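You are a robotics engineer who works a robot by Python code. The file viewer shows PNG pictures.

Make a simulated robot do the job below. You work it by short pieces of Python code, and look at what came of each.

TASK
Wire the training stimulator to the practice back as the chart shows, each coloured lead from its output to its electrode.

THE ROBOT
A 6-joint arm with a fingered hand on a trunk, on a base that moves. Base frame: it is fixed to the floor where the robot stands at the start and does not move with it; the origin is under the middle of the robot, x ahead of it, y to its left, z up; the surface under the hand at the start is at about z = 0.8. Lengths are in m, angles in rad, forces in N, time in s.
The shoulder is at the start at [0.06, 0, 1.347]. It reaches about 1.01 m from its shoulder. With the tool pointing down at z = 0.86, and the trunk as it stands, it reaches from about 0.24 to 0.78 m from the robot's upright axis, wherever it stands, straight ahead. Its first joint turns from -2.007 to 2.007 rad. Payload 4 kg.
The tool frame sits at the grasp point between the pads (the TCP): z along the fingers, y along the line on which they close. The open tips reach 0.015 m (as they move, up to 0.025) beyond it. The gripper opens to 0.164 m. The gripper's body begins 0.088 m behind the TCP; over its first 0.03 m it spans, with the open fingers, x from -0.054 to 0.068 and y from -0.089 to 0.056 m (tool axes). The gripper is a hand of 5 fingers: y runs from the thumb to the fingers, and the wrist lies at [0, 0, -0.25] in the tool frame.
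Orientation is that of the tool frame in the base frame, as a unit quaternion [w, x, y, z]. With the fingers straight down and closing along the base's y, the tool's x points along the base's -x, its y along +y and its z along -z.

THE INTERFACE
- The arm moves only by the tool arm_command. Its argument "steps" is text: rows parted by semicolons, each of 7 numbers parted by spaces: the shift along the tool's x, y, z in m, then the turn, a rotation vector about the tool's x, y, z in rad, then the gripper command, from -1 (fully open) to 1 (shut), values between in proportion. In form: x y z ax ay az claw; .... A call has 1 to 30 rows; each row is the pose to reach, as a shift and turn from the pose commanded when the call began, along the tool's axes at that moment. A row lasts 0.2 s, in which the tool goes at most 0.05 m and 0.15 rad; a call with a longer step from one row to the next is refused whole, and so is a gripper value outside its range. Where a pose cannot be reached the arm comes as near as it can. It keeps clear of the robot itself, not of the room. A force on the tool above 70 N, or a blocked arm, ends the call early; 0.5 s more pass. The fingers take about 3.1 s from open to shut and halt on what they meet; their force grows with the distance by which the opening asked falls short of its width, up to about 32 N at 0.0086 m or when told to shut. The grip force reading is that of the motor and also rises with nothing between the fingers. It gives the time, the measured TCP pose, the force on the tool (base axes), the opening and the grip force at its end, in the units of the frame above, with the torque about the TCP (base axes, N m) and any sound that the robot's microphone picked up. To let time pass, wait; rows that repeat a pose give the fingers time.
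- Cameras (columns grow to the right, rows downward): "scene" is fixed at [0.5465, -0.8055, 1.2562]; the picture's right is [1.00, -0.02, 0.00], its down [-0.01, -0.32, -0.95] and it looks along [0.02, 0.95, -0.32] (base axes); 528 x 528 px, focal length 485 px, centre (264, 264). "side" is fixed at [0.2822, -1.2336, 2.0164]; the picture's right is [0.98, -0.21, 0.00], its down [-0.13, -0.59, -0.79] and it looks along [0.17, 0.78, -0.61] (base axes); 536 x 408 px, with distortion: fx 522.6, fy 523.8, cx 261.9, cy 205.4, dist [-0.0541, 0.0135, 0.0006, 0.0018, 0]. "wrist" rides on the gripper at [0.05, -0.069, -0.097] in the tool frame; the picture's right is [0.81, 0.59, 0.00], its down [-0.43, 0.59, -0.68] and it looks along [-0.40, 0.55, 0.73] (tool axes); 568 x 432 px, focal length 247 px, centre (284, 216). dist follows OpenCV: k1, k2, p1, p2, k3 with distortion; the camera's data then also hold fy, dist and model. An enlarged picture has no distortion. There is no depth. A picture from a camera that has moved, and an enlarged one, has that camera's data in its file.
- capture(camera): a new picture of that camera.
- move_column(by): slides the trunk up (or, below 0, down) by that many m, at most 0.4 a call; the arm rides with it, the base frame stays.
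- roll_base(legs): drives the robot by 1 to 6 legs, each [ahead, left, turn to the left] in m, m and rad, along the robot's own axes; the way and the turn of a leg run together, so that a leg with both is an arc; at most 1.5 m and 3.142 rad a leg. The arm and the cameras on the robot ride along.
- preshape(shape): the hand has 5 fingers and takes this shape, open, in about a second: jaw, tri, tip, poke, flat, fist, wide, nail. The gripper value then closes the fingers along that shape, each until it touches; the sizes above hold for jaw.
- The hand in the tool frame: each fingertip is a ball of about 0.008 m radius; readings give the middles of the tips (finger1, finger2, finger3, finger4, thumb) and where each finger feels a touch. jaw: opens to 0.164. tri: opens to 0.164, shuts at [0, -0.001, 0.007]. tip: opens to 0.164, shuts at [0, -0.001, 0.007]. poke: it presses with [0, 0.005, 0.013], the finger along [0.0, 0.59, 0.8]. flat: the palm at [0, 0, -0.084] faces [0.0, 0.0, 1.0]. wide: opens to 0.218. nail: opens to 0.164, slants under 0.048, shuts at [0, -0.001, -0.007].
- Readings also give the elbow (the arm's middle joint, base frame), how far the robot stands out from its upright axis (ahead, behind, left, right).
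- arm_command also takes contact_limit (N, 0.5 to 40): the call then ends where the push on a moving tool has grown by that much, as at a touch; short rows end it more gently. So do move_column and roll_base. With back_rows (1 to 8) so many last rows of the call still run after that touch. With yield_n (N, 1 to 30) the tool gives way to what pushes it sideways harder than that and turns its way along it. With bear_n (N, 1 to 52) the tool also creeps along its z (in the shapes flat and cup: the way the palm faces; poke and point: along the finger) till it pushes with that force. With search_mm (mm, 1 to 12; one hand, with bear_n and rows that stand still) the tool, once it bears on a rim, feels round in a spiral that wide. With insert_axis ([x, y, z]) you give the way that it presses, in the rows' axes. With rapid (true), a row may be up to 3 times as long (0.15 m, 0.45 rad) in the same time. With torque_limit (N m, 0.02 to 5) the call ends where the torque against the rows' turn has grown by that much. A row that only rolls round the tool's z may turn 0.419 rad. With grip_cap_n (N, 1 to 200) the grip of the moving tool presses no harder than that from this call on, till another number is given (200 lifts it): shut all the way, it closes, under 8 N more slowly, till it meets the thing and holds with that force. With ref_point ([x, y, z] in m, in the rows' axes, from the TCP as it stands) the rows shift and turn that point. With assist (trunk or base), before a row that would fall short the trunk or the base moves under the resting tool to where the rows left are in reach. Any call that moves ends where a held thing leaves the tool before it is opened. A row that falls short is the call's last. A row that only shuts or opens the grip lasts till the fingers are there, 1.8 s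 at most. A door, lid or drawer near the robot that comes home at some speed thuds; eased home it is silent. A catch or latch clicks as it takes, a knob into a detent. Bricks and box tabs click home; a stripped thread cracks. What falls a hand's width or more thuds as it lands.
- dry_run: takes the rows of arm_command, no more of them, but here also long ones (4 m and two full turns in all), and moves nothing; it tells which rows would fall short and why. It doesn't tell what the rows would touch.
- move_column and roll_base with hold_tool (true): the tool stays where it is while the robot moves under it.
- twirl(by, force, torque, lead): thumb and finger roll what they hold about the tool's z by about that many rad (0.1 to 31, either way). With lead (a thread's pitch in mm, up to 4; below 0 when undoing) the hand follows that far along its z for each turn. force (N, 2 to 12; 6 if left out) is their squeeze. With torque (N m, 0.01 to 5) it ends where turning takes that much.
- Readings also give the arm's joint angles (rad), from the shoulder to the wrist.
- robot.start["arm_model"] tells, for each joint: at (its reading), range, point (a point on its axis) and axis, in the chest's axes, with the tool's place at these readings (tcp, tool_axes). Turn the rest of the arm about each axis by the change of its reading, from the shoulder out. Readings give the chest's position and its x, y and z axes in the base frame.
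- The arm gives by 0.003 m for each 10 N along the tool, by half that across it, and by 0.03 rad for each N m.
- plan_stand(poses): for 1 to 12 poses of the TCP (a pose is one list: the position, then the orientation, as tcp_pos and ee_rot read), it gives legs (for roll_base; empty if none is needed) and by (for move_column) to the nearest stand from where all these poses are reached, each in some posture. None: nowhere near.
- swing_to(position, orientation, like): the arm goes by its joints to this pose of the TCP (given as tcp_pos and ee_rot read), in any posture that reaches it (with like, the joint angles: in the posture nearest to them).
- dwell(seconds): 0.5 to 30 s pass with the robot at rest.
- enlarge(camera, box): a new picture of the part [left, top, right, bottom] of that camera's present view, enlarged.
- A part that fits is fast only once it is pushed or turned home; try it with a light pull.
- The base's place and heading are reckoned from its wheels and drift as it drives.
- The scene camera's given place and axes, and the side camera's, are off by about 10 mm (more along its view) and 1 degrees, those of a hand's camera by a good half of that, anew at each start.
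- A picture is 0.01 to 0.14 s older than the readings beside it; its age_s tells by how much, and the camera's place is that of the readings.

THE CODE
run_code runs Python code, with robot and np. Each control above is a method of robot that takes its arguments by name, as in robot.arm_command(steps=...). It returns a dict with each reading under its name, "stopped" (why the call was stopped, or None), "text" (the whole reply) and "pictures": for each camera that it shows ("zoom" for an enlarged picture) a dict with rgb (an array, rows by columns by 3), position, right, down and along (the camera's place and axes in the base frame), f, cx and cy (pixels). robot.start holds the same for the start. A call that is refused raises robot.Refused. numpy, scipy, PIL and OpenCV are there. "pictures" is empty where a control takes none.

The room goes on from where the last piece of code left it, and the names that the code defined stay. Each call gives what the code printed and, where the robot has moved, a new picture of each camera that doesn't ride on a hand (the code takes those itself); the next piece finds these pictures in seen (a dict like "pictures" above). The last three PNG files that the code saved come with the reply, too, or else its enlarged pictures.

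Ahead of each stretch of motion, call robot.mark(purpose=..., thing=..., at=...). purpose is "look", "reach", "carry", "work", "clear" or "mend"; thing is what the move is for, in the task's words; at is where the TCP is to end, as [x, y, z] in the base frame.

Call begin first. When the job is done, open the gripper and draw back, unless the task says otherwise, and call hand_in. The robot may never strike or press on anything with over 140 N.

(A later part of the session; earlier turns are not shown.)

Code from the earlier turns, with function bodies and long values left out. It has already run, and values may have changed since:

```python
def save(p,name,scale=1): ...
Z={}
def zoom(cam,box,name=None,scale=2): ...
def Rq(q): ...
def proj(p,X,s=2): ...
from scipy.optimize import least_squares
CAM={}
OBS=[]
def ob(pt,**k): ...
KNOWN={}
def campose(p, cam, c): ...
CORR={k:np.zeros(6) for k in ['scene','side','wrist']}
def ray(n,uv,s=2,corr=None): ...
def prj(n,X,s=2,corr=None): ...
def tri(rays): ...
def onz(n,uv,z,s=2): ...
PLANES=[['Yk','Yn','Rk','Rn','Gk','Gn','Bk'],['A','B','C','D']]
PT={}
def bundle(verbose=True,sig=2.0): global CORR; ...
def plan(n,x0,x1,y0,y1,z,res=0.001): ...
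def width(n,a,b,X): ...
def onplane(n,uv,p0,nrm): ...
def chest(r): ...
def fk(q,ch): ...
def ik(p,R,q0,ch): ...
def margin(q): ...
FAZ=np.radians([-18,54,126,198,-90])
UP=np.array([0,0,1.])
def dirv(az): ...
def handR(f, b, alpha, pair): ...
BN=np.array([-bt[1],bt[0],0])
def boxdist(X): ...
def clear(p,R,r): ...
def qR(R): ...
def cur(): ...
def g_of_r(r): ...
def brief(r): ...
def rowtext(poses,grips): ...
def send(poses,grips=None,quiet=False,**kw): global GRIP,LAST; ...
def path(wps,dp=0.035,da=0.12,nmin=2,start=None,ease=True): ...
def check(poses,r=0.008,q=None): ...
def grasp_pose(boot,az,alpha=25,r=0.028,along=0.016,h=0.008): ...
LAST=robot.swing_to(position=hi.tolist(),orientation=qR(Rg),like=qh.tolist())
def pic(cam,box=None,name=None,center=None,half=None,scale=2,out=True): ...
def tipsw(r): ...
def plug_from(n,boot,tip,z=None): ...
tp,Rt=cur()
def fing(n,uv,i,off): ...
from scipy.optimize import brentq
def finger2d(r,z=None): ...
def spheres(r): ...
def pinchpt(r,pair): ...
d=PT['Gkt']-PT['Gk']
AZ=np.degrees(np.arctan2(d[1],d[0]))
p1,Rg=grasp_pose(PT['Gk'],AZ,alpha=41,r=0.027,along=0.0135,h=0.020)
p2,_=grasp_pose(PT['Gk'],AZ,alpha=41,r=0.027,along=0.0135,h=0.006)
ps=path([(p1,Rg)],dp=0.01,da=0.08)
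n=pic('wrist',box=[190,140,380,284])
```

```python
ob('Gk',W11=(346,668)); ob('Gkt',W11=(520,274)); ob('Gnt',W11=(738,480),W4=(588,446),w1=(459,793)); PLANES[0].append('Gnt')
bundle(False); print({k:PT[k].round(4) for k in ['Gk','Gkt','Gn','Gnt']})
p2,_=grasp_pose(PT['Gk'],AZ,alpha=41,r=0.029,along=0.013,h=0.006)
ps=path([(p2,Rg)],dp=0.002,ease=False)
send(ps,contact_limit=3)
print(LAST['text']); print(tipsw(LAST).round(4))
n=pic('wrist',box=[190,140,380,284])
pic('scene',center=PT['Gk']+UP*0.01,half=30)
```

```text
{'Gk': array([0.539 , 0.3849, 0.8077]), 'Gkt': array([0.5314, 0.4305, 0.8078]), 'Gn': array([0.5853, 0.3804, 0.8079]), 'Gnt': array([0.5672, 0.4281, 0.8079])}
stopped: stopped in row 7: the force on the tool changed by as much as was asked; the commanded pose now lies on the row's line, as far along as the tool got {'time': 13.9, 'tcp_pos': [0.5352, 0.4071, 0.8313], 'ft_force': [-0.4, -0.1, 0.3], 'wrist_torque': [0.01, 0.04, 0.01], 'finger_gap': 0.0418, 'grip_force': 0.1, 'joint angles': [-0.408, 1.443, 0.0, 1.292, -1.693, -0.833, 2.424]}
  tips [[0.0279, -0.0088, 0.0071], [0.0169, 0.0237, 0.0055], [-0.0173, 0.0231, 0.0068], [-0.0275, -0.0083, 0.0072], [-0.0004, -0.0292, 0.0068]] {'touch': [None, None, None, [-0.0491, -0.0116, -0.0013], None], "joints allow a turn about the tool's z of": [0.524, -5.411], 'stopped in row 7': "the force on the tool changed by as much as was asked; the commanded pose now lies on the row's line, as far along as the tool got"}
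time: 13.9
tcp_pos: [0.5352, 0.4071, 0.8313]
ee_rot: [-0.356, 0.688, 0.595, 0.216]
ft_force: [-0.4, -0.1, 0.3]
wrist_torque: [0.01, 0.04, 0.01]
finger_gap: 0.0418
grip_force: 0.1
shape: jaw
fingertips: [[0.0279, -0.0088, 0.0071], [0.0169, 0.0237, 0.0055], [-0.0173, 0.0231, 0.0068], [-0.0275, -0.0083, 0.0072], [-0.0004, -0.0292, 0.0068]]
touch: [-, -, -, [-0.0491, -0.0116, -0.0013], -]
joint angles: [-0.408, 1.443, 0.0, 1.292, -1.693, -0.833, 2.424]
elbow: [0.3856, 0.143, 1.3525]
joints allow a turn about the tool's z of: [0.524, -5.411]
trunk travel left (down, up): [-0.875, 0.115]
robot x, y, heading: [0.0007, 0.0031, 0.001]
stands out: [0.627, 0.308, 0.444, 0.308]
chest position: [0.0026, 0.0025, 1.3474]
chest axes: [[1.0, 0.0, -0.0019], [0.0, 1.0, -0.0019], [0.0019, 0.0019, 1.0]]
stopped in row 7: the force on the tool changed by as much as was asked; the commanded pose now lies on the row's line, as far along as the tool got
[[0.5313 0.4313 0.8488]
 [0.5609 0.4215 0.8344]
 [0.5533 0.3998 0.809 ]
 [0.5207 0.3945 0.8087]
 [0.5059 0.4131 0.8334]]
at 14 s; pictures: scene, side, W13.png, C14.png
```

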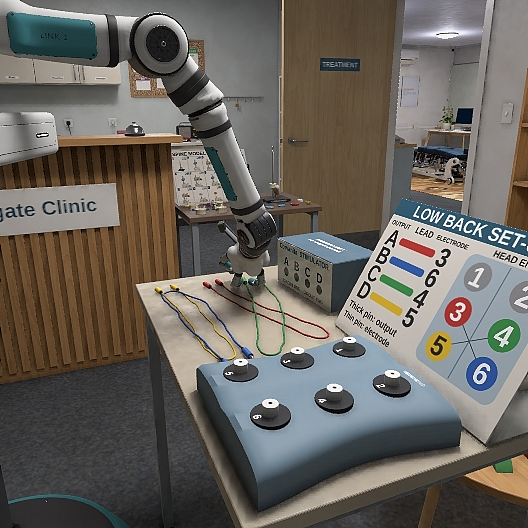

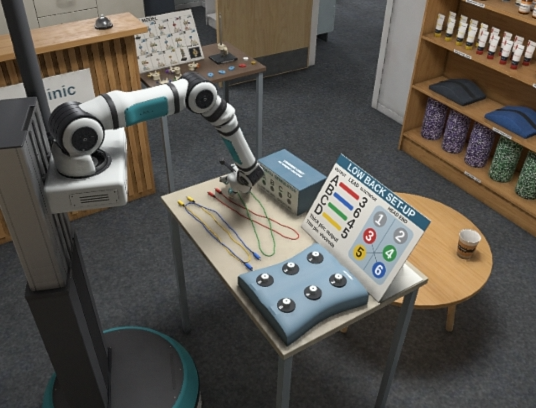

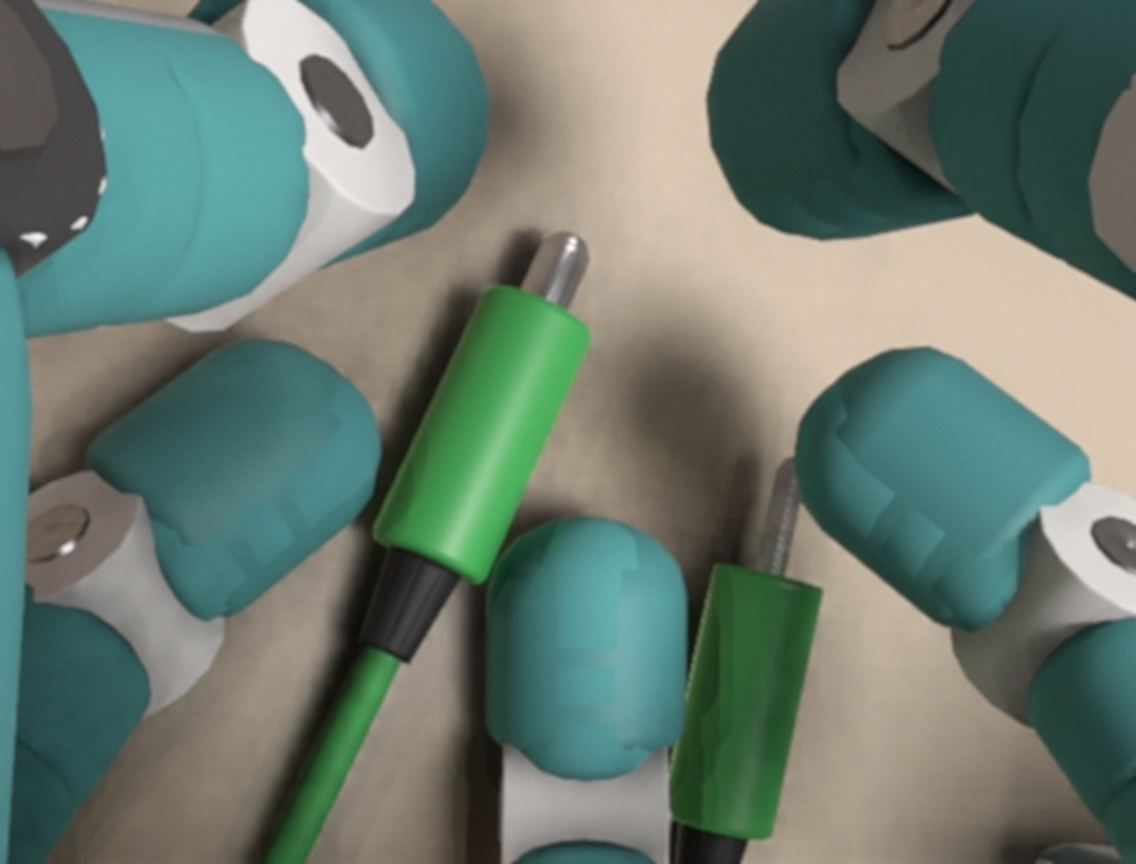

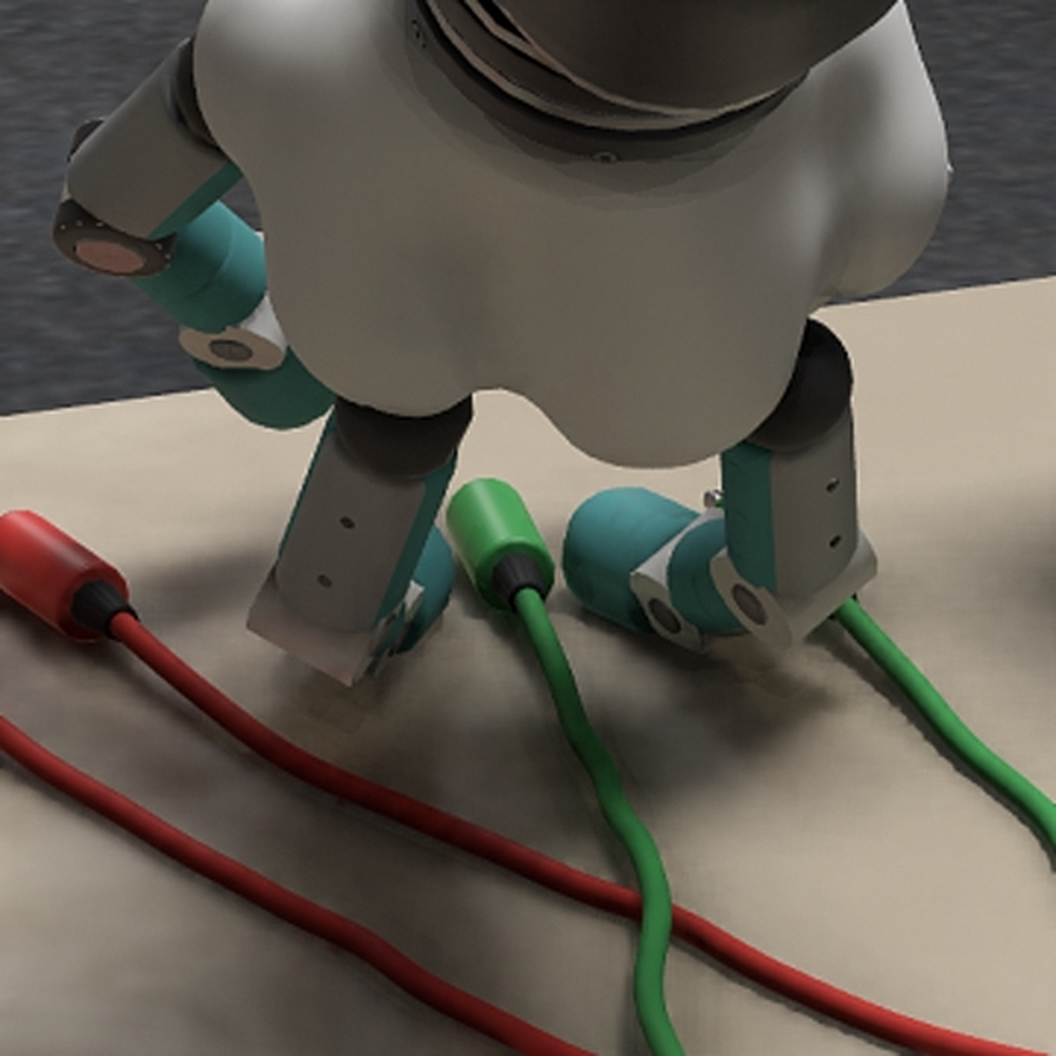

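```python
tp,Rt=cur(); print((tp+Rt@np.array([-0.0491,-0.0116,-0.0013])))
ZT=0.800; zc=0.806
for r_ in [0.029,0.026,0.0235,0.021]:
    J=finger2d(r_,0.0065); a=np.radians(41); print(r_,(J[:,0]*0.809*np.cos(a)+J[:,1]*np.sin(a)).round(4),(-J[3,0]*0.809*np.sin(a)+J[3,1]*np.cos(a)).round(4))
f=dirv(AZ)
ps=[(tp-UP*0.0015-f*0.0005,Rt),(tp-UP*0.003-f*0.001,Rt),(tp-UP*0.003-f*0.001,Rt),(tp-UP*0.003-f*0.001,Rt),(tp-UP*0.003-f*0.001,Rt)]
send(ps,[g_of_r(0.026),g_of_r(0.0245),1,1,1],grip_cap_n=16)
print(tipsw(LAST).round(4))
n=pic('wrist',box=[190,140,380,284])
pic('scene',center=PT['Gk']+UP*0.01,half=30)
```

```text
[0.51430862 0.37396146 0.79948102]
0.029 [-0.0288  0.0087  0.0218  0.022 ] -0.0105
0.026 [-0.0288  0.0075  0.02    0.0201] -0.0089
0.0235 [-0.0288  0.0065  0.0185  0.0186] -0.0076
0.021 [-0.0288  0.0053  0.0169  0.0171] -0.0062
stopped: None {'time': 16.8, 'tcp_pos': [0.5357, 0.4065, 0.8309], 'ft_force': [-0.5, 1.1, 7.4], 'wrist_torque': [0.07, 0.0, 0.0], 'finger_gap': 0.0, 'grip_force': 15.7, 'joint angles': [-0.408, 1.447, 0.0, 1.292, -1.686, -0.831, 2.412]}
  tips [[0.0069, -0.0018, 0.0113], [0.0073, 0.0075, 0.0097], [-0.0022, 0.0052, 0.0094], [-0.009, -0.0036, 0.0076], [0.0005, -0.0078, 0.0072]] {'mean force': [0.04, -0.51, 4.29], "joints allow a turn about the tool's z of": [0.524, -5.411]}
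[[0.5339 0.4196 0.8289]
 [0.5433 0.4183 0.8282]
 [0.5392 0.4119 0.822 ]
 [0.5296 0.4064 0.8202]
 [0.5273 0.4125 0.8283]]
at 17 s; pictures: scene, side, W15.png, C16.png
```

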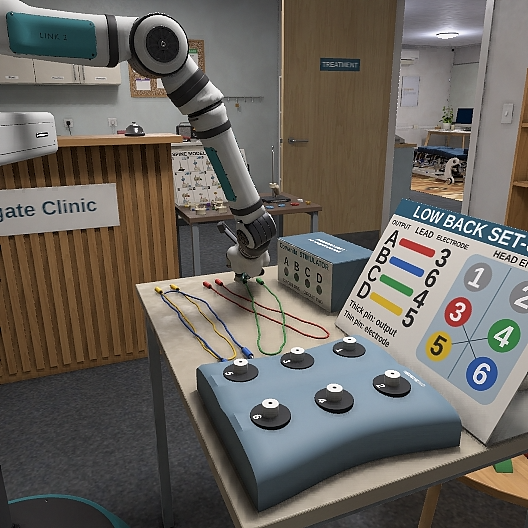

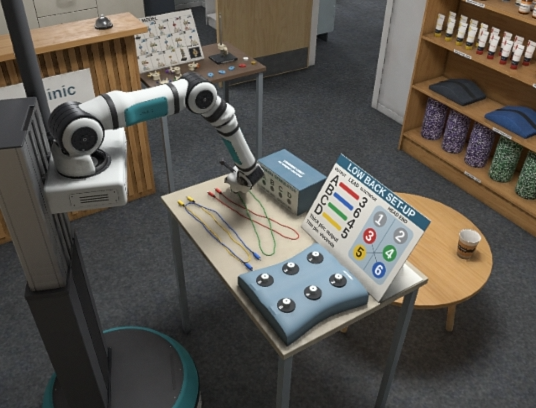

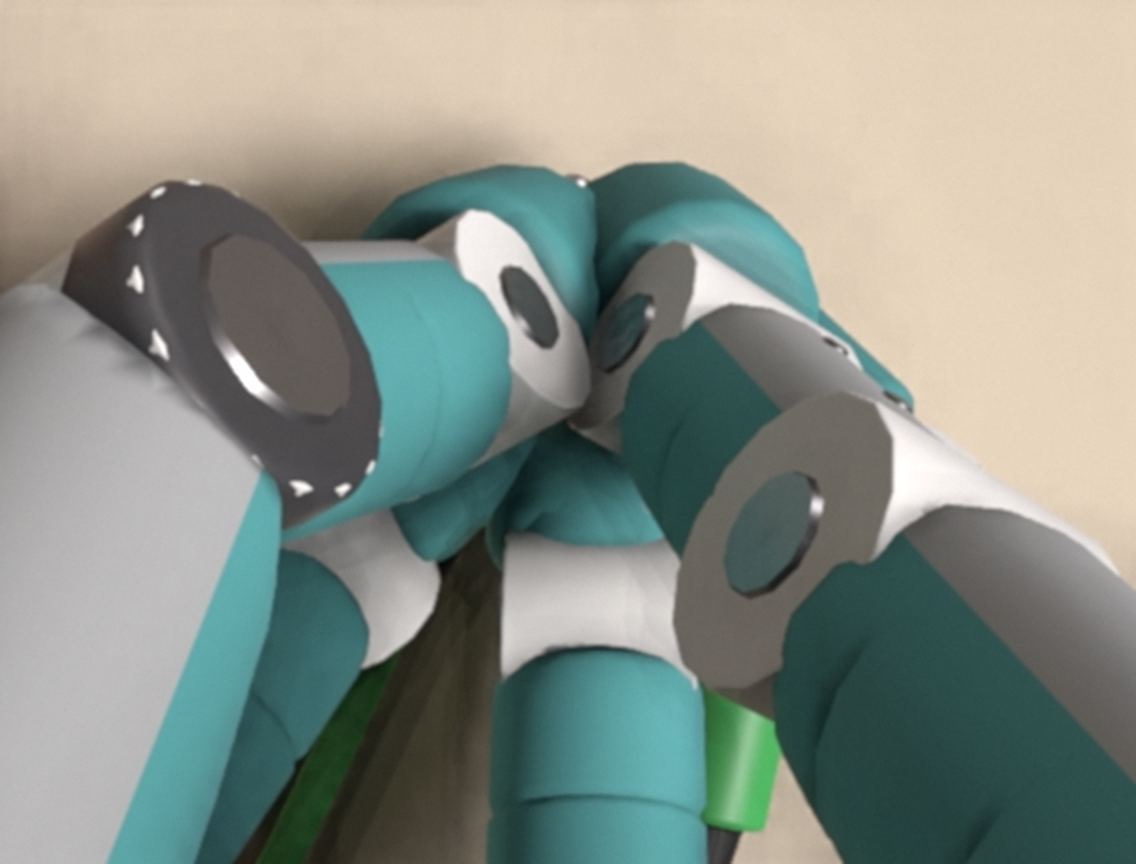

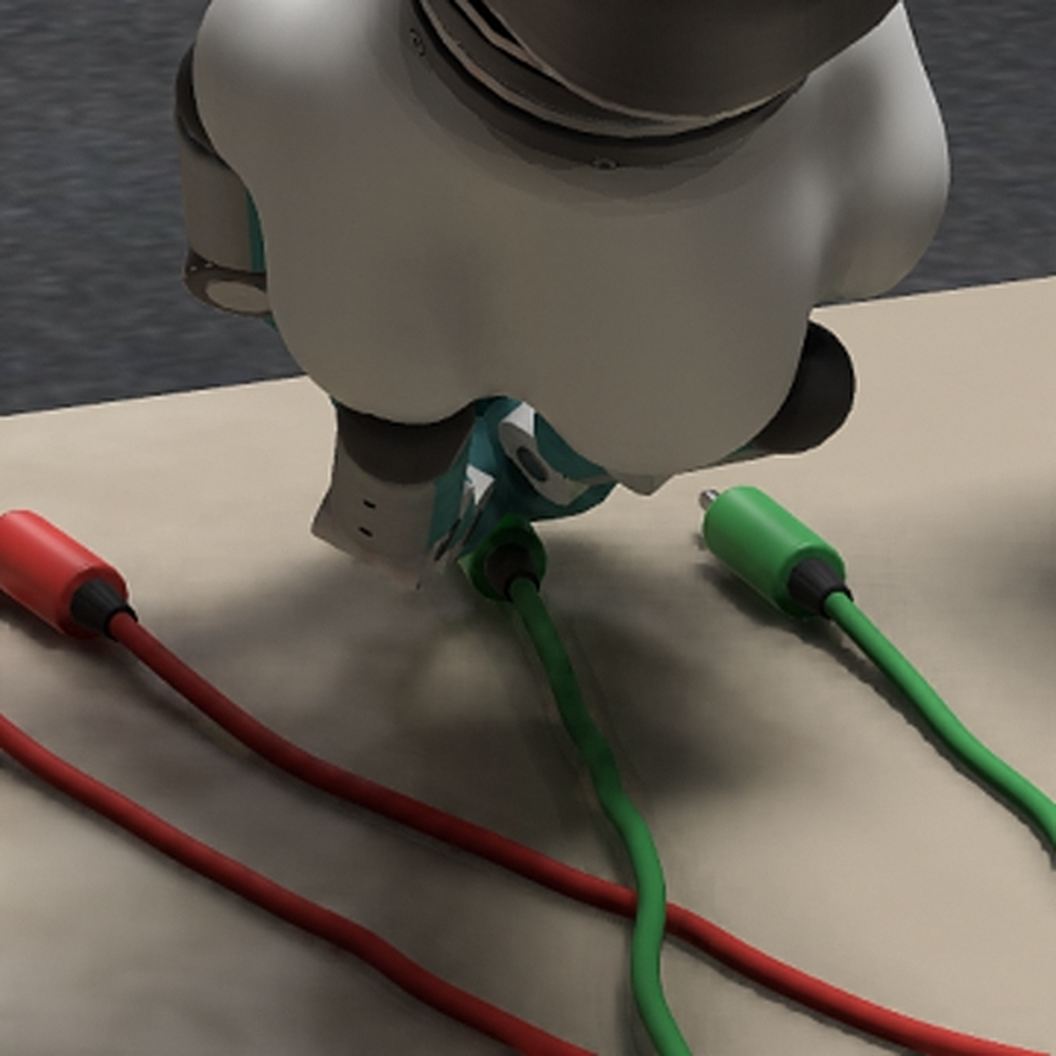

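```python
print(LAST['text'])
robot.mark(purpose='mend',thing='green lead, thick plug',at=[0.536,0.405,0.829])
tp,Rt=cur()
R0=0.0255
p1,Rg=grasp_pose(PT['Gk'],AZ,alpha=43,r=R0,along=0.014,h=0.019)
print(p1-tp)
ps=path([(p1,Rg)],dp=0.004,nmin=3); ps+= [ps[-1]]*2
send(ps,g_of_r(R0))
print(tipsw(LAST).round(4))
n=pic('wrist',box=[190,140,380,284]); print(prj(n,tipsw(LAST)).round(0),prj(n,PT['Gk']),prj(n,PT['Gkt']))
pic('scene',center=PT['Gk']+UP*0.01,half=30)
```

```text
time: 16.8
tcp_pos: [0.5357, 0.4065, 0.8309]
ee_rot: [-0.353, 0.687, 0.596, 0.22]
ft_force: [-0.5, 1.1, 7.4]
mean force: [0.04, -0.51, 4.29]
wrist_torque: [0.07, 0.0, 0.0]
finger_gap: 0.0
grip_force: 15.7
shape: jaw
fingertips: [[0.0069, -0.0018, 0.0113], [0.0073, 0.0075, 0.0097], [-0.0022, 0.0052, 0.0094], [-0.009, -0.0036, 0.0076], [0.0005, -0.0078, 0.0072]]
joint angles: [-0.408, 1.447, 0.0, 1.292, -1.686, -0.831, 2.412]
elbow: [0.3855, 0.1422, 1.3525]
joints allow a turn about the tool's z of: [0.524, -5.411]
trunk travel left (down, up): [-0.875, 0.115]
robot x, y, heading: [0.0007, 0.0031, 0.001]
stands out: [0.626, 0.308, 0.431, 0.308]
chest position: [0.0023, 0.003, 1.3469]
chest axes: [[1.0, 0.0001, -0.0014], [-0.0001, 1.0, -0.0016], [0.0014, 0.0016, 1.0]]
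[-0.0006886   0.0024973   0.00659777]
stopped: None {'time': 17.9, 'tcp_pos': [0.5335, 0.4075, 0.8349], 'ft_force': [0.2, -0.2, 0.0], 'wrist_torque': [0.03, -0.02, 0.02], 'finger_gap': 0.0353, 'grip_force': 0.0, 'joint angles': [-0.422, 1.417, 0.0, 1.312, -1.726, -0.796, 2.47]}
  tips [[0.0243, -0.0083, 0.0063], [0.015, 0.0205, 0.0074], [-0.0144, 0.0212, 0.005], [-0.0246, -0.0083, 0.0059], [0.0002, -0.0255, 0.0068]] {'mean force': [0.51, -0.09, -0.03], "joints allow a turn about the tool's z of": [0.524, -5.411]}
[[0.5295 0.4294 0.8492]
 [0.5555 0.4222 0.8354]
 [0.5506 0.4    0.8166]
 [0.5198 0.395  0.8158]
 [0.5079 0.4138 0.8363]]
[[773. 184.]
 [845. 446.]
 [591. 596.]
 [315. 455.]
 [400. 182.]] [387.59239371 647.64938999] [576.53966908 244.26897424]
at 18 s; pictures: scene, side, W17.png, C18.png
```

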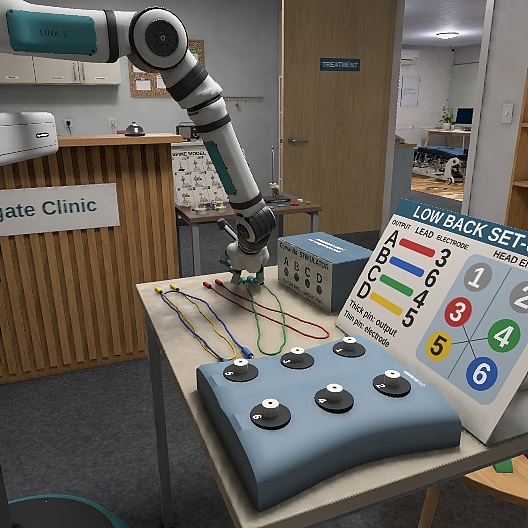

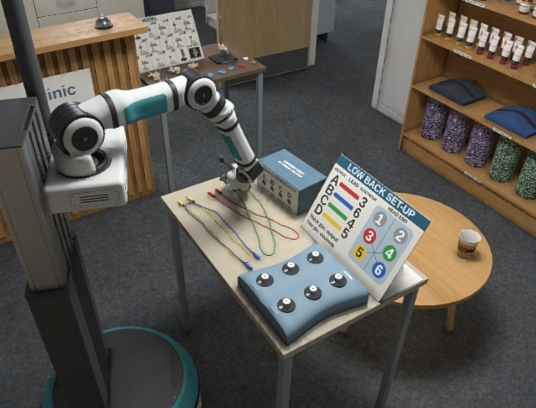

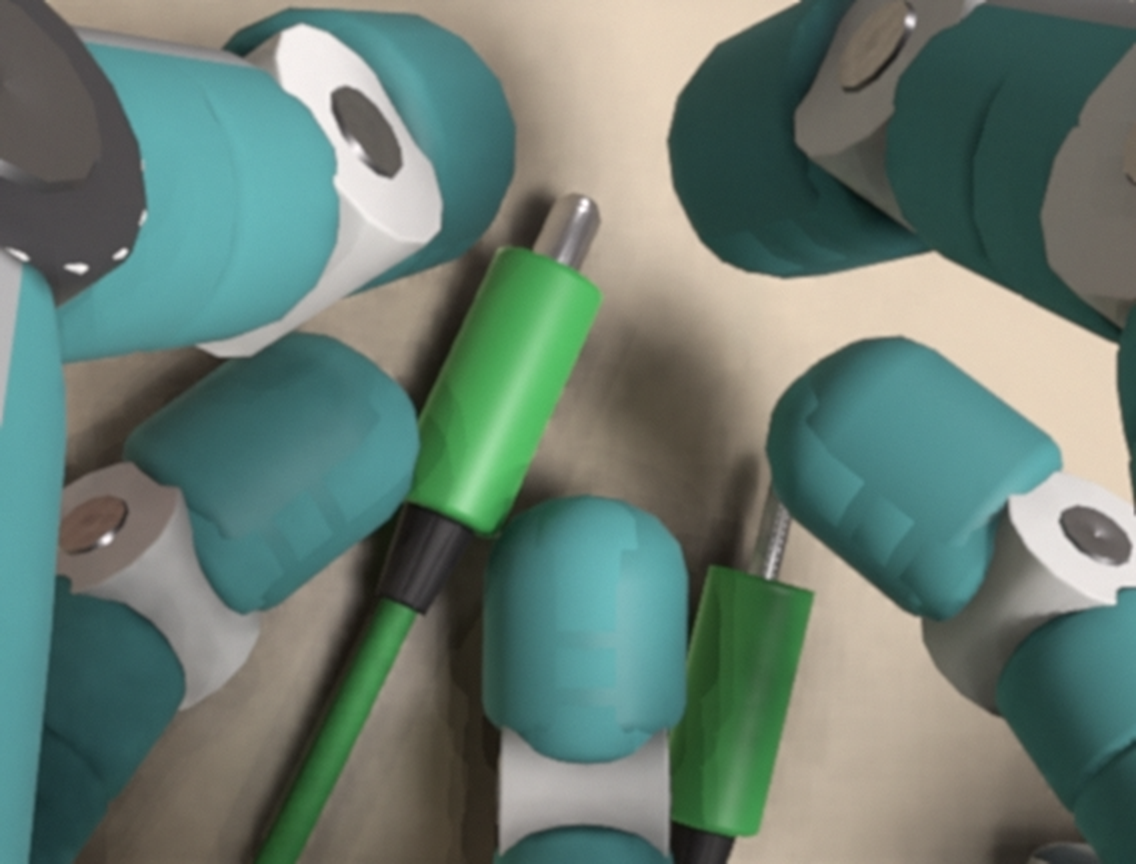

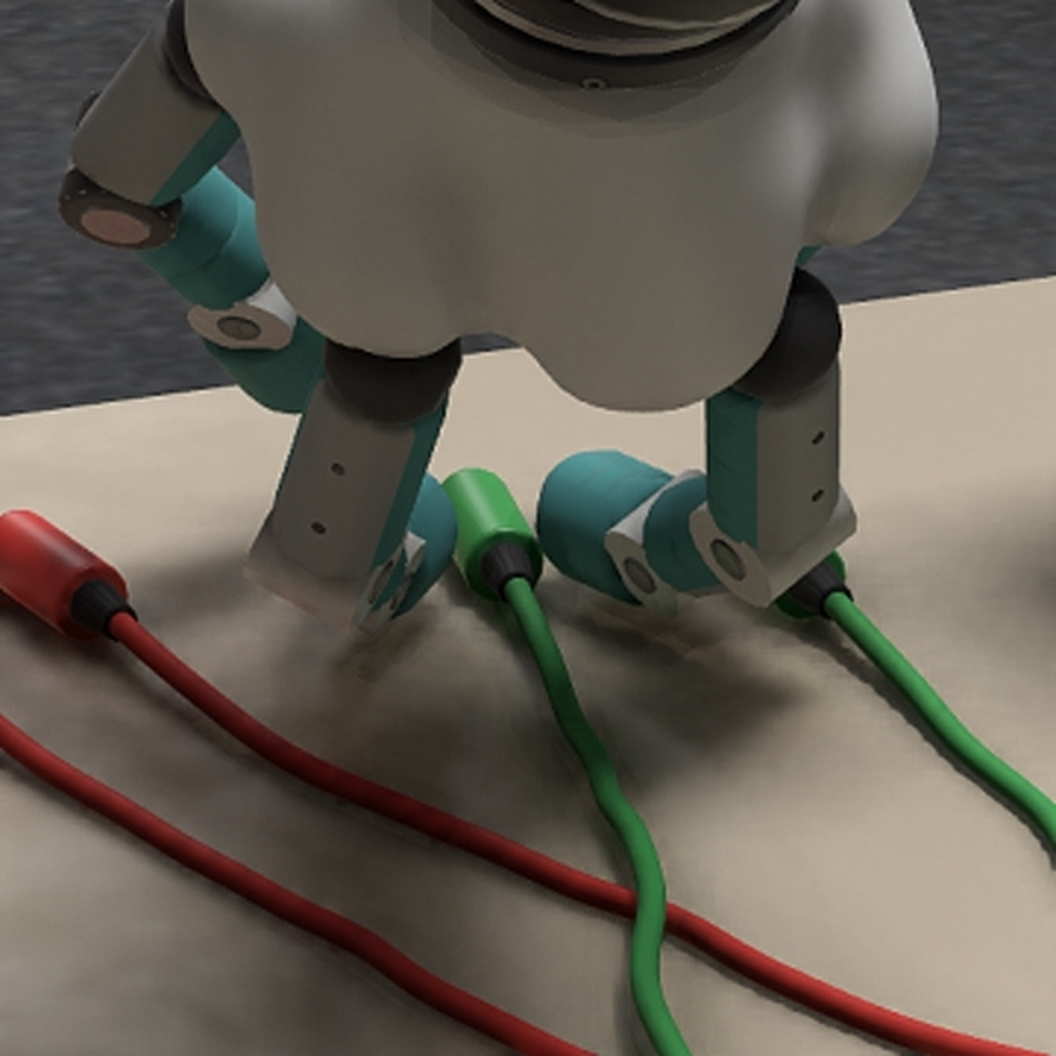

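```python
ob('Gk',W13=(386,653)); ob('Gkt',W13=(571,237)); ob('Gnt',W17=(781,478)) if False else None
for k in ['Gk','Gn','Rk','Rn']: pass
ZPRI={k:0.806 for k in PLANES[0]}
import inspect
def bundle(verbose=True,sig=2.0):
    global CORR
    names=sorted({o[0] for o in OBS}); idx={n:i for i,n in enumerate(names)}
    X0=[PT[n] if n in PT else KNOWN[n][0] if n in KNOWN else tri([ray(o[1],o[2]) for o in OBS if o[0]==n]) for n in names]
    cams=['scene','side','wrist']
    pri={'scene':np.array([.008,.008,.015,.012,.012,.012]),'side':np.array([.008,.008,.015,.012,.012,.012]),'wrist':np.array([.004,.004,.007,.007,.007,.007])}
    bypic={}
    for k,o in enumerate(OBS): bypic.setdefault(o[1],[]).append(k)
    SG={}
    for n,ks in bypic.items():
        dist=np.mean([np.linalg.norm(X0[idx[OBS[k][0]]]-Z[n]['position']) for k in ks])
        SG[n]=sig if CAM[n]!='wrist' else np.hypot(3,2*Z[n]['f']*0.0004/dist)
    def f(x):
        corr={c:x[6*i:6*i+6] for i,c in enumerate(cams)}; X=x[18:].reshape(-1,3)
        r=np.zeros((len(OBS),2))
        for n,ks in bypic.items():
            r[ks]=(prj(n,X[[idx[OBS[k][0]] for k in ks]],corr=corr)-np.array([OBS[k][2] for k in ks]))/SG[n]
        r=[r.ravel()]+[corr[c]/pri[c] for c in cams]
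        for n,(P,s) in KNOWN.items():
            if n in idx: r.append((X[idx[n]]-P)/s)
        for pl in PLANES:
            z=X[[idx[n] for n in pl],2]; r.append((z-z.mean())/0.0005)
        r.append(np.array([(X[idx[n],2]-z)/0.001 for n,z in ZPRI.items()]))
        return np.concatenate(r)
    s=least_squares(f,np.concatenate([CORR[c] for c in cams]+X0),x_scale=0.01,loss='soft_l1',f_scale=2)
    CORR={c:s.x[6*i:6*i+6] for i,c in enumerate(cams)}
    X=s.x[18:].reshape(-1,3); PT.update({n:X[i] for n,i in idx.items()})
    cov=np.linalg.inv(s.jac.T@s.jac); sd=np.sqrt(np.diag(cov))[18:].reshape(-1,3)
    if verbose:
        for c in cams: print(c,CORR[c].round(4))
        for n in (names if verbose is True else verbose):
            res=[(o[1],(prj(o[1],PT[n])-o[2]).round(0).astype(int).tolist()) for o in OBS if o[0]==n]
            print(n,PT[n].round(4),(sd[idx[n]]*1e3).round(1),res)
bundle(['Gk','Gkt','Gn','A','C','e4'])
boot,AZ,L=plug_from('W17',(398,606),(585,198)); print(boot,AZ,L, tri([ray('W17',(398,606)),ray('C18',(515,587))]))
print(prj('W17',tipsw(LAST)).round(0))
p2,Rg=grasp_pose(boot,AZ,alpha=43,r=R0,along=0.016,h=0.0085)
tp,Rt=cur(); print(p2-tp)
```

```text
scene [0.0006 0.0121 0.0008 0.0136 0.0149 0.0121]
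side [ 0.0025  0.0115 -0.001  -0.0046  0.0008 -0.0134]
wrist [-0.0005 -0.0011  0.0025  0.0099 -0.0069 -0.0037]
Gk [0.5394 0.3853 0.8064] [0.8 0.8 0.4] [('s1', [0, 0]), ('c2', [0, -1]), ('w1', [-1, -3]), ('s3', [1, 2]), ('W4', [0, 1]), ('W8', [2, 0]), ('W11', [-2, -1]), ('W13', [3, -3])]
Gkt [0.5319 0.4311 0.8062] [0.7 0.7 0.5] [('W8', [0, 1]), ('W4', [-2, 0]), ('w1', [2, 0]), ('W11', [-2, 1]), ('W13', [4, -1])]
Gn [0.5859 0.3811 0.8064] [0.8 0.8 0.5] [('c2', [0, 1]), ('w1', [0, 1]), ('s3', [0, 0]), ('W4', [-1, -1])]
A [0.6434 0.3667 0.8528] [0.9 1.1 0.6] [('c3', [-1, 1]), ('s3', [1, -2]), ('W9', [0, 1])]
C [0.6864 0.2765 0.8531] [1.  1.8 0.8] [('c3', [-1, 1]), ('s3', [1, -1])]
e4 [ 0.6612 -0.2346  0.8814] [2.5 4.3 3.3] [('c4', [0, 0]), ('s4', [0, 0])]
[0.53814819 0.38924694 0.806     ] 99.975062071406 0.047322639178836154 [0.53774716 0.38915383 0.8069361 ]
[[772. 183.]
 [844. 447.]
 [589. 597.]
 [312. 456.]
 [397. 182.]]
[ 7.29776880e-05  7.76047860e-03 -7.90223008e-03]
at 18 s; pictures: none, as the robot has not moved
```

```python
ps=[(p2+UP*0.006-dirv(AZ)*0.002,Rg),(p2+UP*0.003,Rg),(p2+UP*0.001,Rg),(p2-UP*0.001,Rg),(p2-UP*0.003,Rg),(p2-UP*0.004,Rg)]
send(ps,contact_limit=8)
print(tipsw(LAST).round(4))
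n=pic('wrist',box=[190,140,380,284]); print(prj(n,tipsw(LAST)).round(0))
pic('scene',center=PT['Gk']+UP*0.01,half=30)
```

```text
stopped: stopped in row 6: the force on the tool changed by as much as was asked; the commanded pose now lies on the row's line, as far along as the tool got {'time': 19.7, 'tcp_pos': [0.5338, 0.418, 0.828], 'ft_force': [0.1, 0.5, 3.3], 'wrist_torque': [0.0, -0.03, 0.01], 'finger_gap': 0.0348, 'grip_force': 0.0, 'joint angles': [-0.438, 1.442, 0.0, 1.281, -1.709, -0.791, 2.464]}
  tips [[0.0243, -0.0083, 0.0063], [0.015, 0.0205, 0.0074], [-0.0139, 0.0193, 0.0071], [-0.0234, -0.0082, 0.0063], [0.0002, -0.0255, 0.0068]] {'touch': [None, None, [-0.0212, 0.0227, 0.0114], [-0.0297, -0.004, 0.0124], None], "joints allow a turn about the tool's z of": [0.524, -5.411], 'stopped in row 6': "the force on the tool changed by as much as was asked; the commanded pose now lies on the row's line, as far along as the tool got"}
[[0.5297 0.4398 0.8424]
 [0.5558 0.4327 0.8287]
 [0.549  0.4125 0.8092]
 [0.5205 0.4067 0.8093]
 [0.5082 0.4243 0.8292]]
[[763. 173.]
 [836. 437.]
 [576. 559.]
 [317. 438.]
 [390. 172.]]
at 20 s; pictures: scene, side, W19.png, C20.png
```

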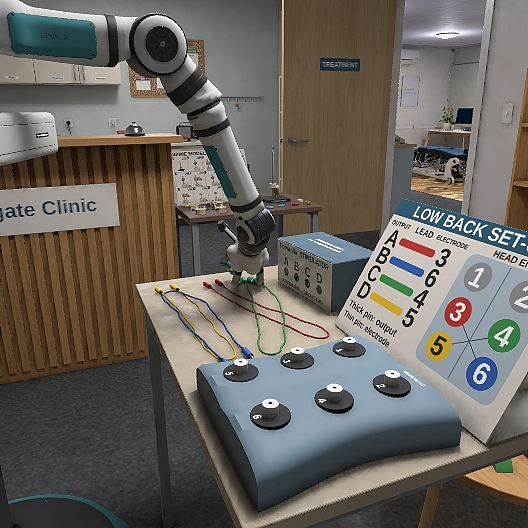

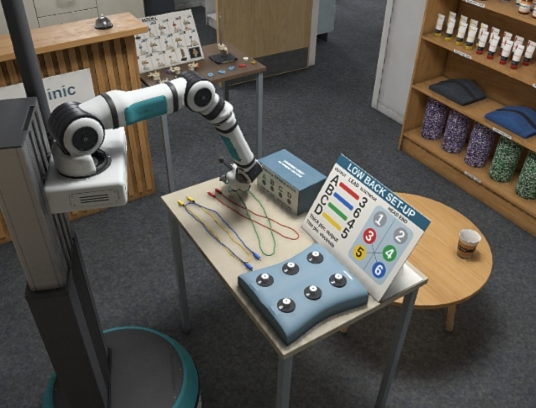

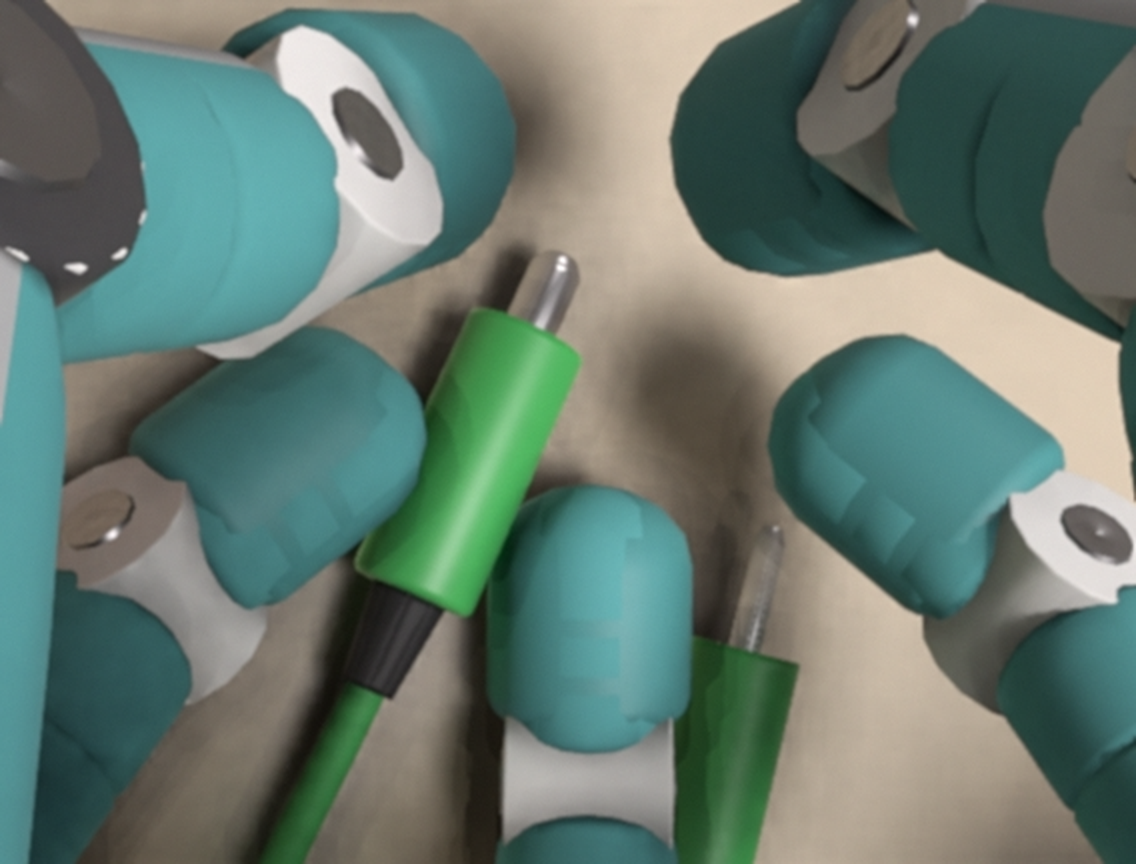

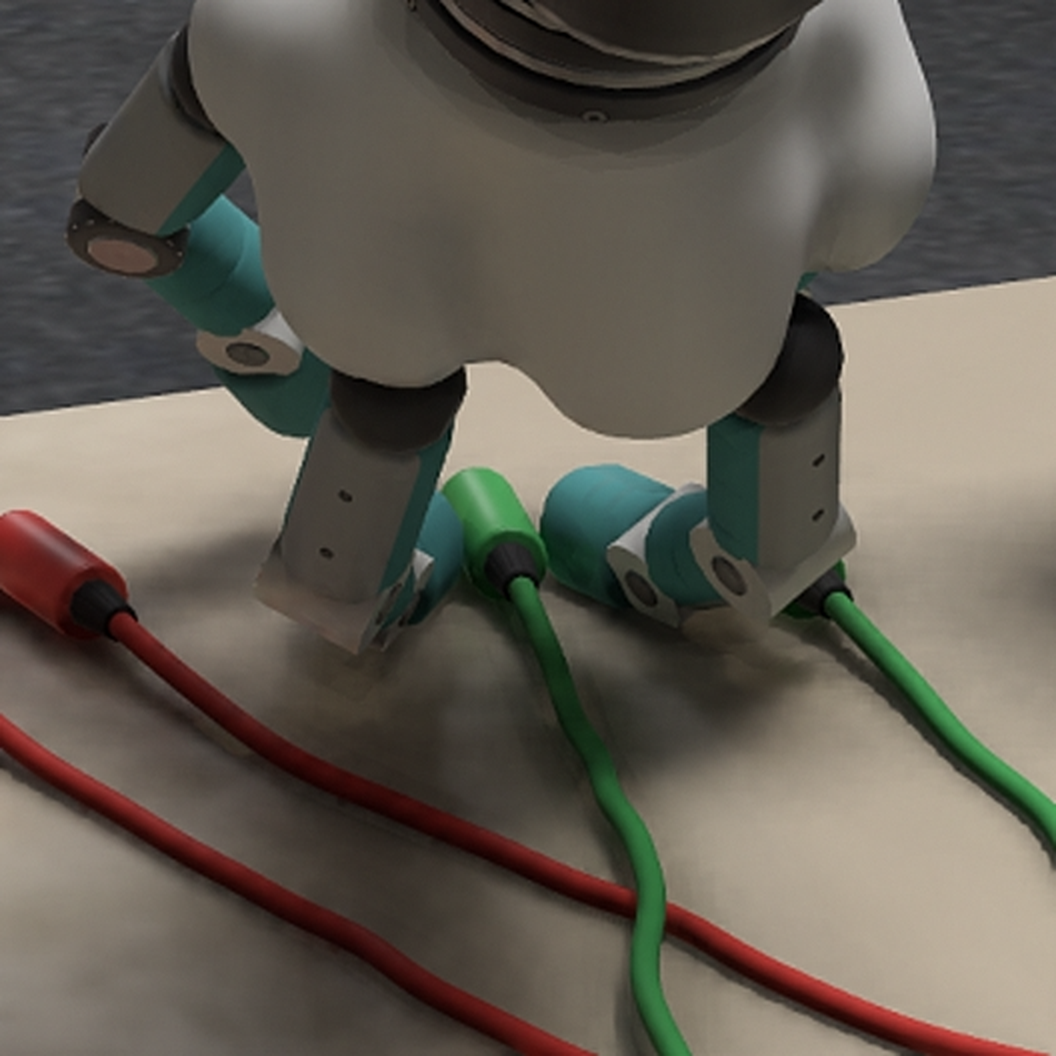

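```python
tp,Rt=cur()
ps=[(tp-UP*0.001,Rt),(tp-UP*0.002,Rt),(tp-UP*0.002,Rt),(tp-UP*0.002,Rt)]
send(ps,[g_of_r(R0),g_of_r(0.0215),g_of_r(0.0215),g_of_r(0.0215)])
print(tipsw(LAST).round(4)); t=np.array(LAST['fingertips']); print('cc',np.linalg.norm(t[2]-t[3]))
n=pic('wrist',box=[190,140,380,284]); print(prj(n,tipsw(LAST)).round(0))
pic('scene',center=PT['Gk']+UP*0.01,half=30)
```

```text
stopped: None {'time': 21.0, 'tcp_pos': [0.535, 0.4172, 0.8251], 'ft_force': [0.8, -0.2, 3.8], 'wrist_torque': [-0.06, 0.0, -0.01], 'finger_gap': 0.0274, 'grip_force': 0.1, 'joint angles': [-0.436, 1.452, 0.0, 1.271, -1.709, -0.792, 2.464]}
  tips [[0.0174, -0.0054, 0.005], [0.0096, 0.0138, 0.0054], [-0.0115, 0.0168, 0.0062], [-0.0189, -0.0068, 0.0062], [-0.0003, -0.0192, 0.0056]] {'mean force': [-0.28, -0.36, 0.47], 'touch': [None, None, [-0.027, 0.0328, -0.0017], [-0.024, -0.0037, 0.0098], None], "joints allow a turn about the tool's z of": [0.524, -5.411]}
[[0.5326 0.4331 0.835 ]
 [0.5497 0.427  0.825 ]
 [0.5483 0.4129 0.8091]
 [0.5239 0.409  0.8092]
 [0.5156 0.422  0.8254]]
cc 0.024732973941683598
[[706. 279.]
 [746. 459.]
 [577. 565.]
 [360. 452.]
 [431. 266.]]
at 21 s; pictures: scene, side, W21.png, C22.png
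```

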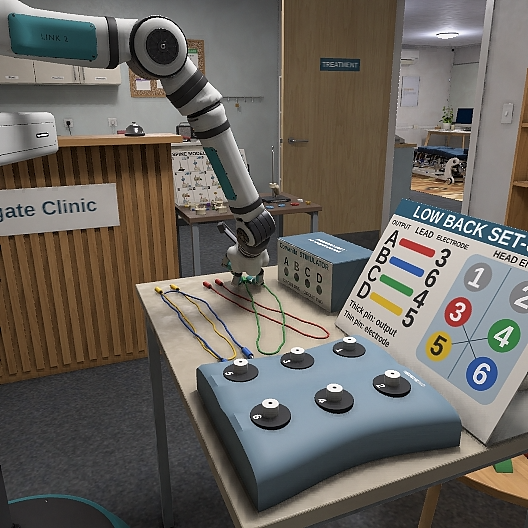

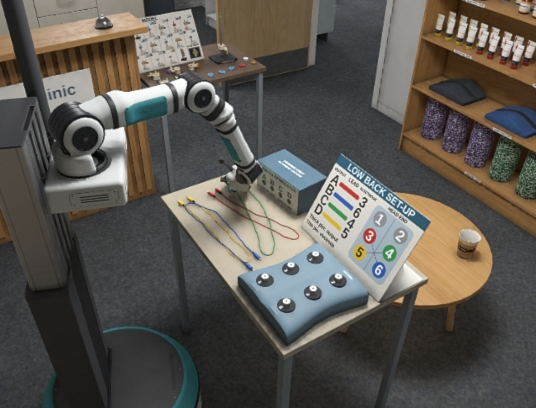

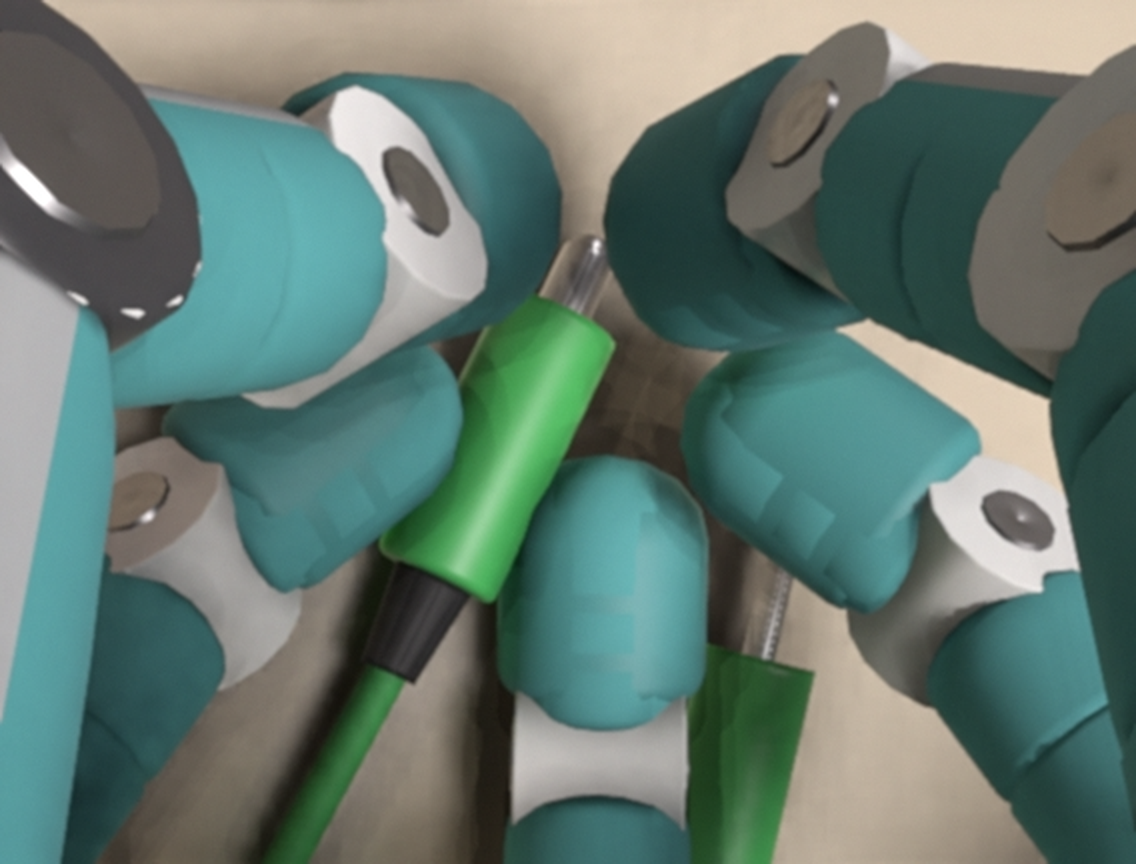

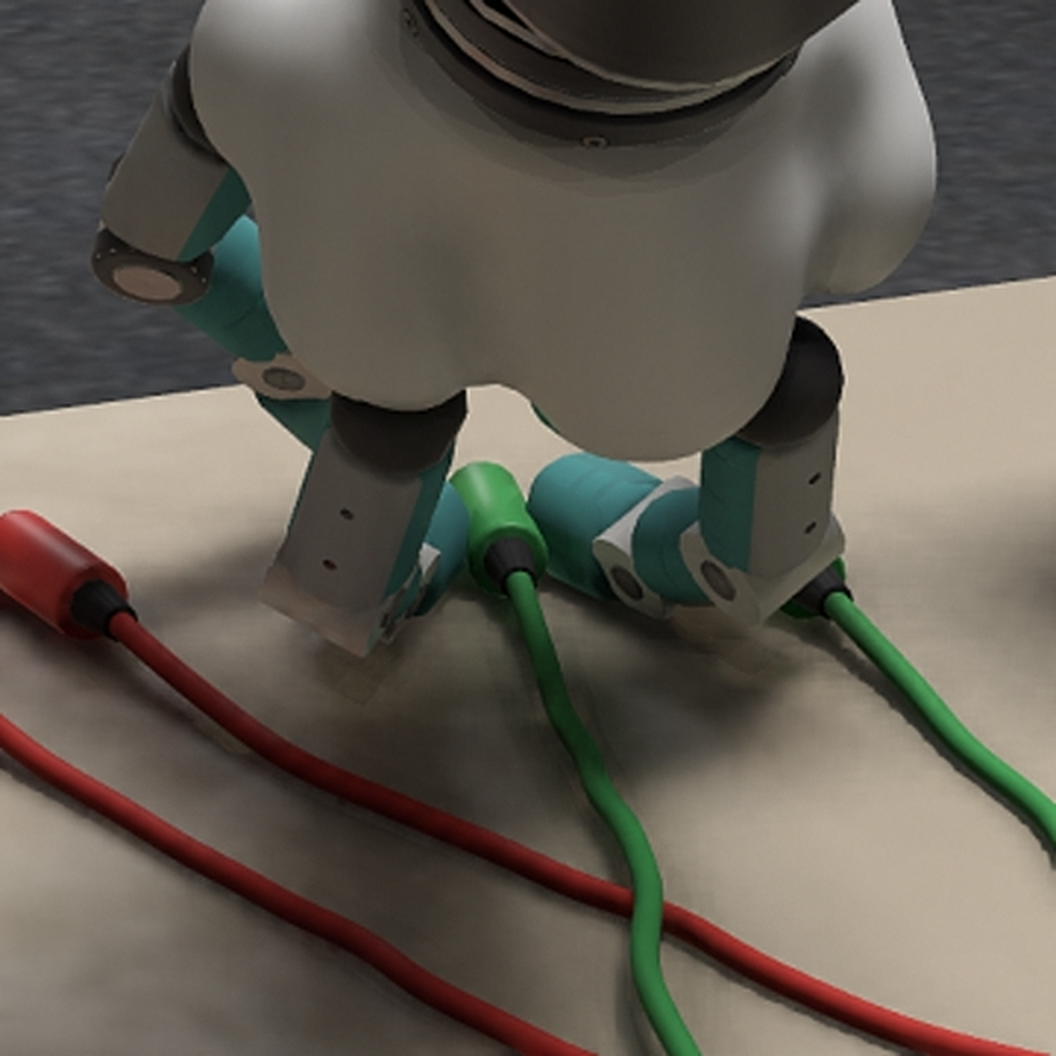

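```python
tp,Rt=cur()
robot.mark(purpose='carry',thing='green lead, thick plug',at=(PT['C']-BN*0.02).round(3).tolist())
g=g_of_r(0.0185)
ps=[(tp-UP*0.0015,Rt),(tp-UP*0.0015,Rt),(tp-UP*0.0015,Rt),(tp+UP*0.004,Rt),(tp+UP*0.012,Rt),(tp+UP*0.02,Rt),(tp+UP*0.025,Rt)]
send(ps,g)
def cc():
    t=np.array(LAST['fingertips']); return np.linalg.norm(t[2]-t[3]).round(4)
print(tipsw(LAST).round(4),cc())
n=pic('wrist',box=[190,140,380,284]); print(prj(n,tipsw(LAST)).round(0))
pic('scene',center=PT['Gk']+UP*0.02,half=30)
```

```text
stopped: None {'time': 23.0, 'tcp_pos': [0.5326, 0.4161, 0.8495], 'ft_force': [-0.3, 0.1, 0.4], 'wrist_torque': [-0.02, 0.0, 0.01], 'finger_gap': 0.0208, 'grip_force': 0.0, 'joint angles': [-0.436, 1.384, 0.0, 1.339, -1.709, -0.792, 2.464]}
  tips [[0.0176, -0.006, 0.0073], [0.0112, 0.0161, 0.0057], [-0.013, 0.0162, 0.0083], [-0.019, -0.0072, 0.0075], [0.0001, -0.0194, 0.0079]] {'touch': [None, None, [-0.0156, 0.0109, 0.009], [-0.0203, 0.0008, 0.0089], None], "joints allow a turn about the tool's z of": [0.524, -5.411]}
[[0.5294 0.4338 0.8581]
 [0.5498 0.4271 0.8497]
 [0.5448 0.4122 0.8311]
 [0.5209 0.4087 0.8328]
 [0.5128 0.4228 0.8485]] 0.0242
[[710. 232.]
 [781. 444.]
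 [566. 534.]
 [362. 420.]
 [440. 221.]]
at 23 s; pictures: scene, side, W23.png, C24.png
```

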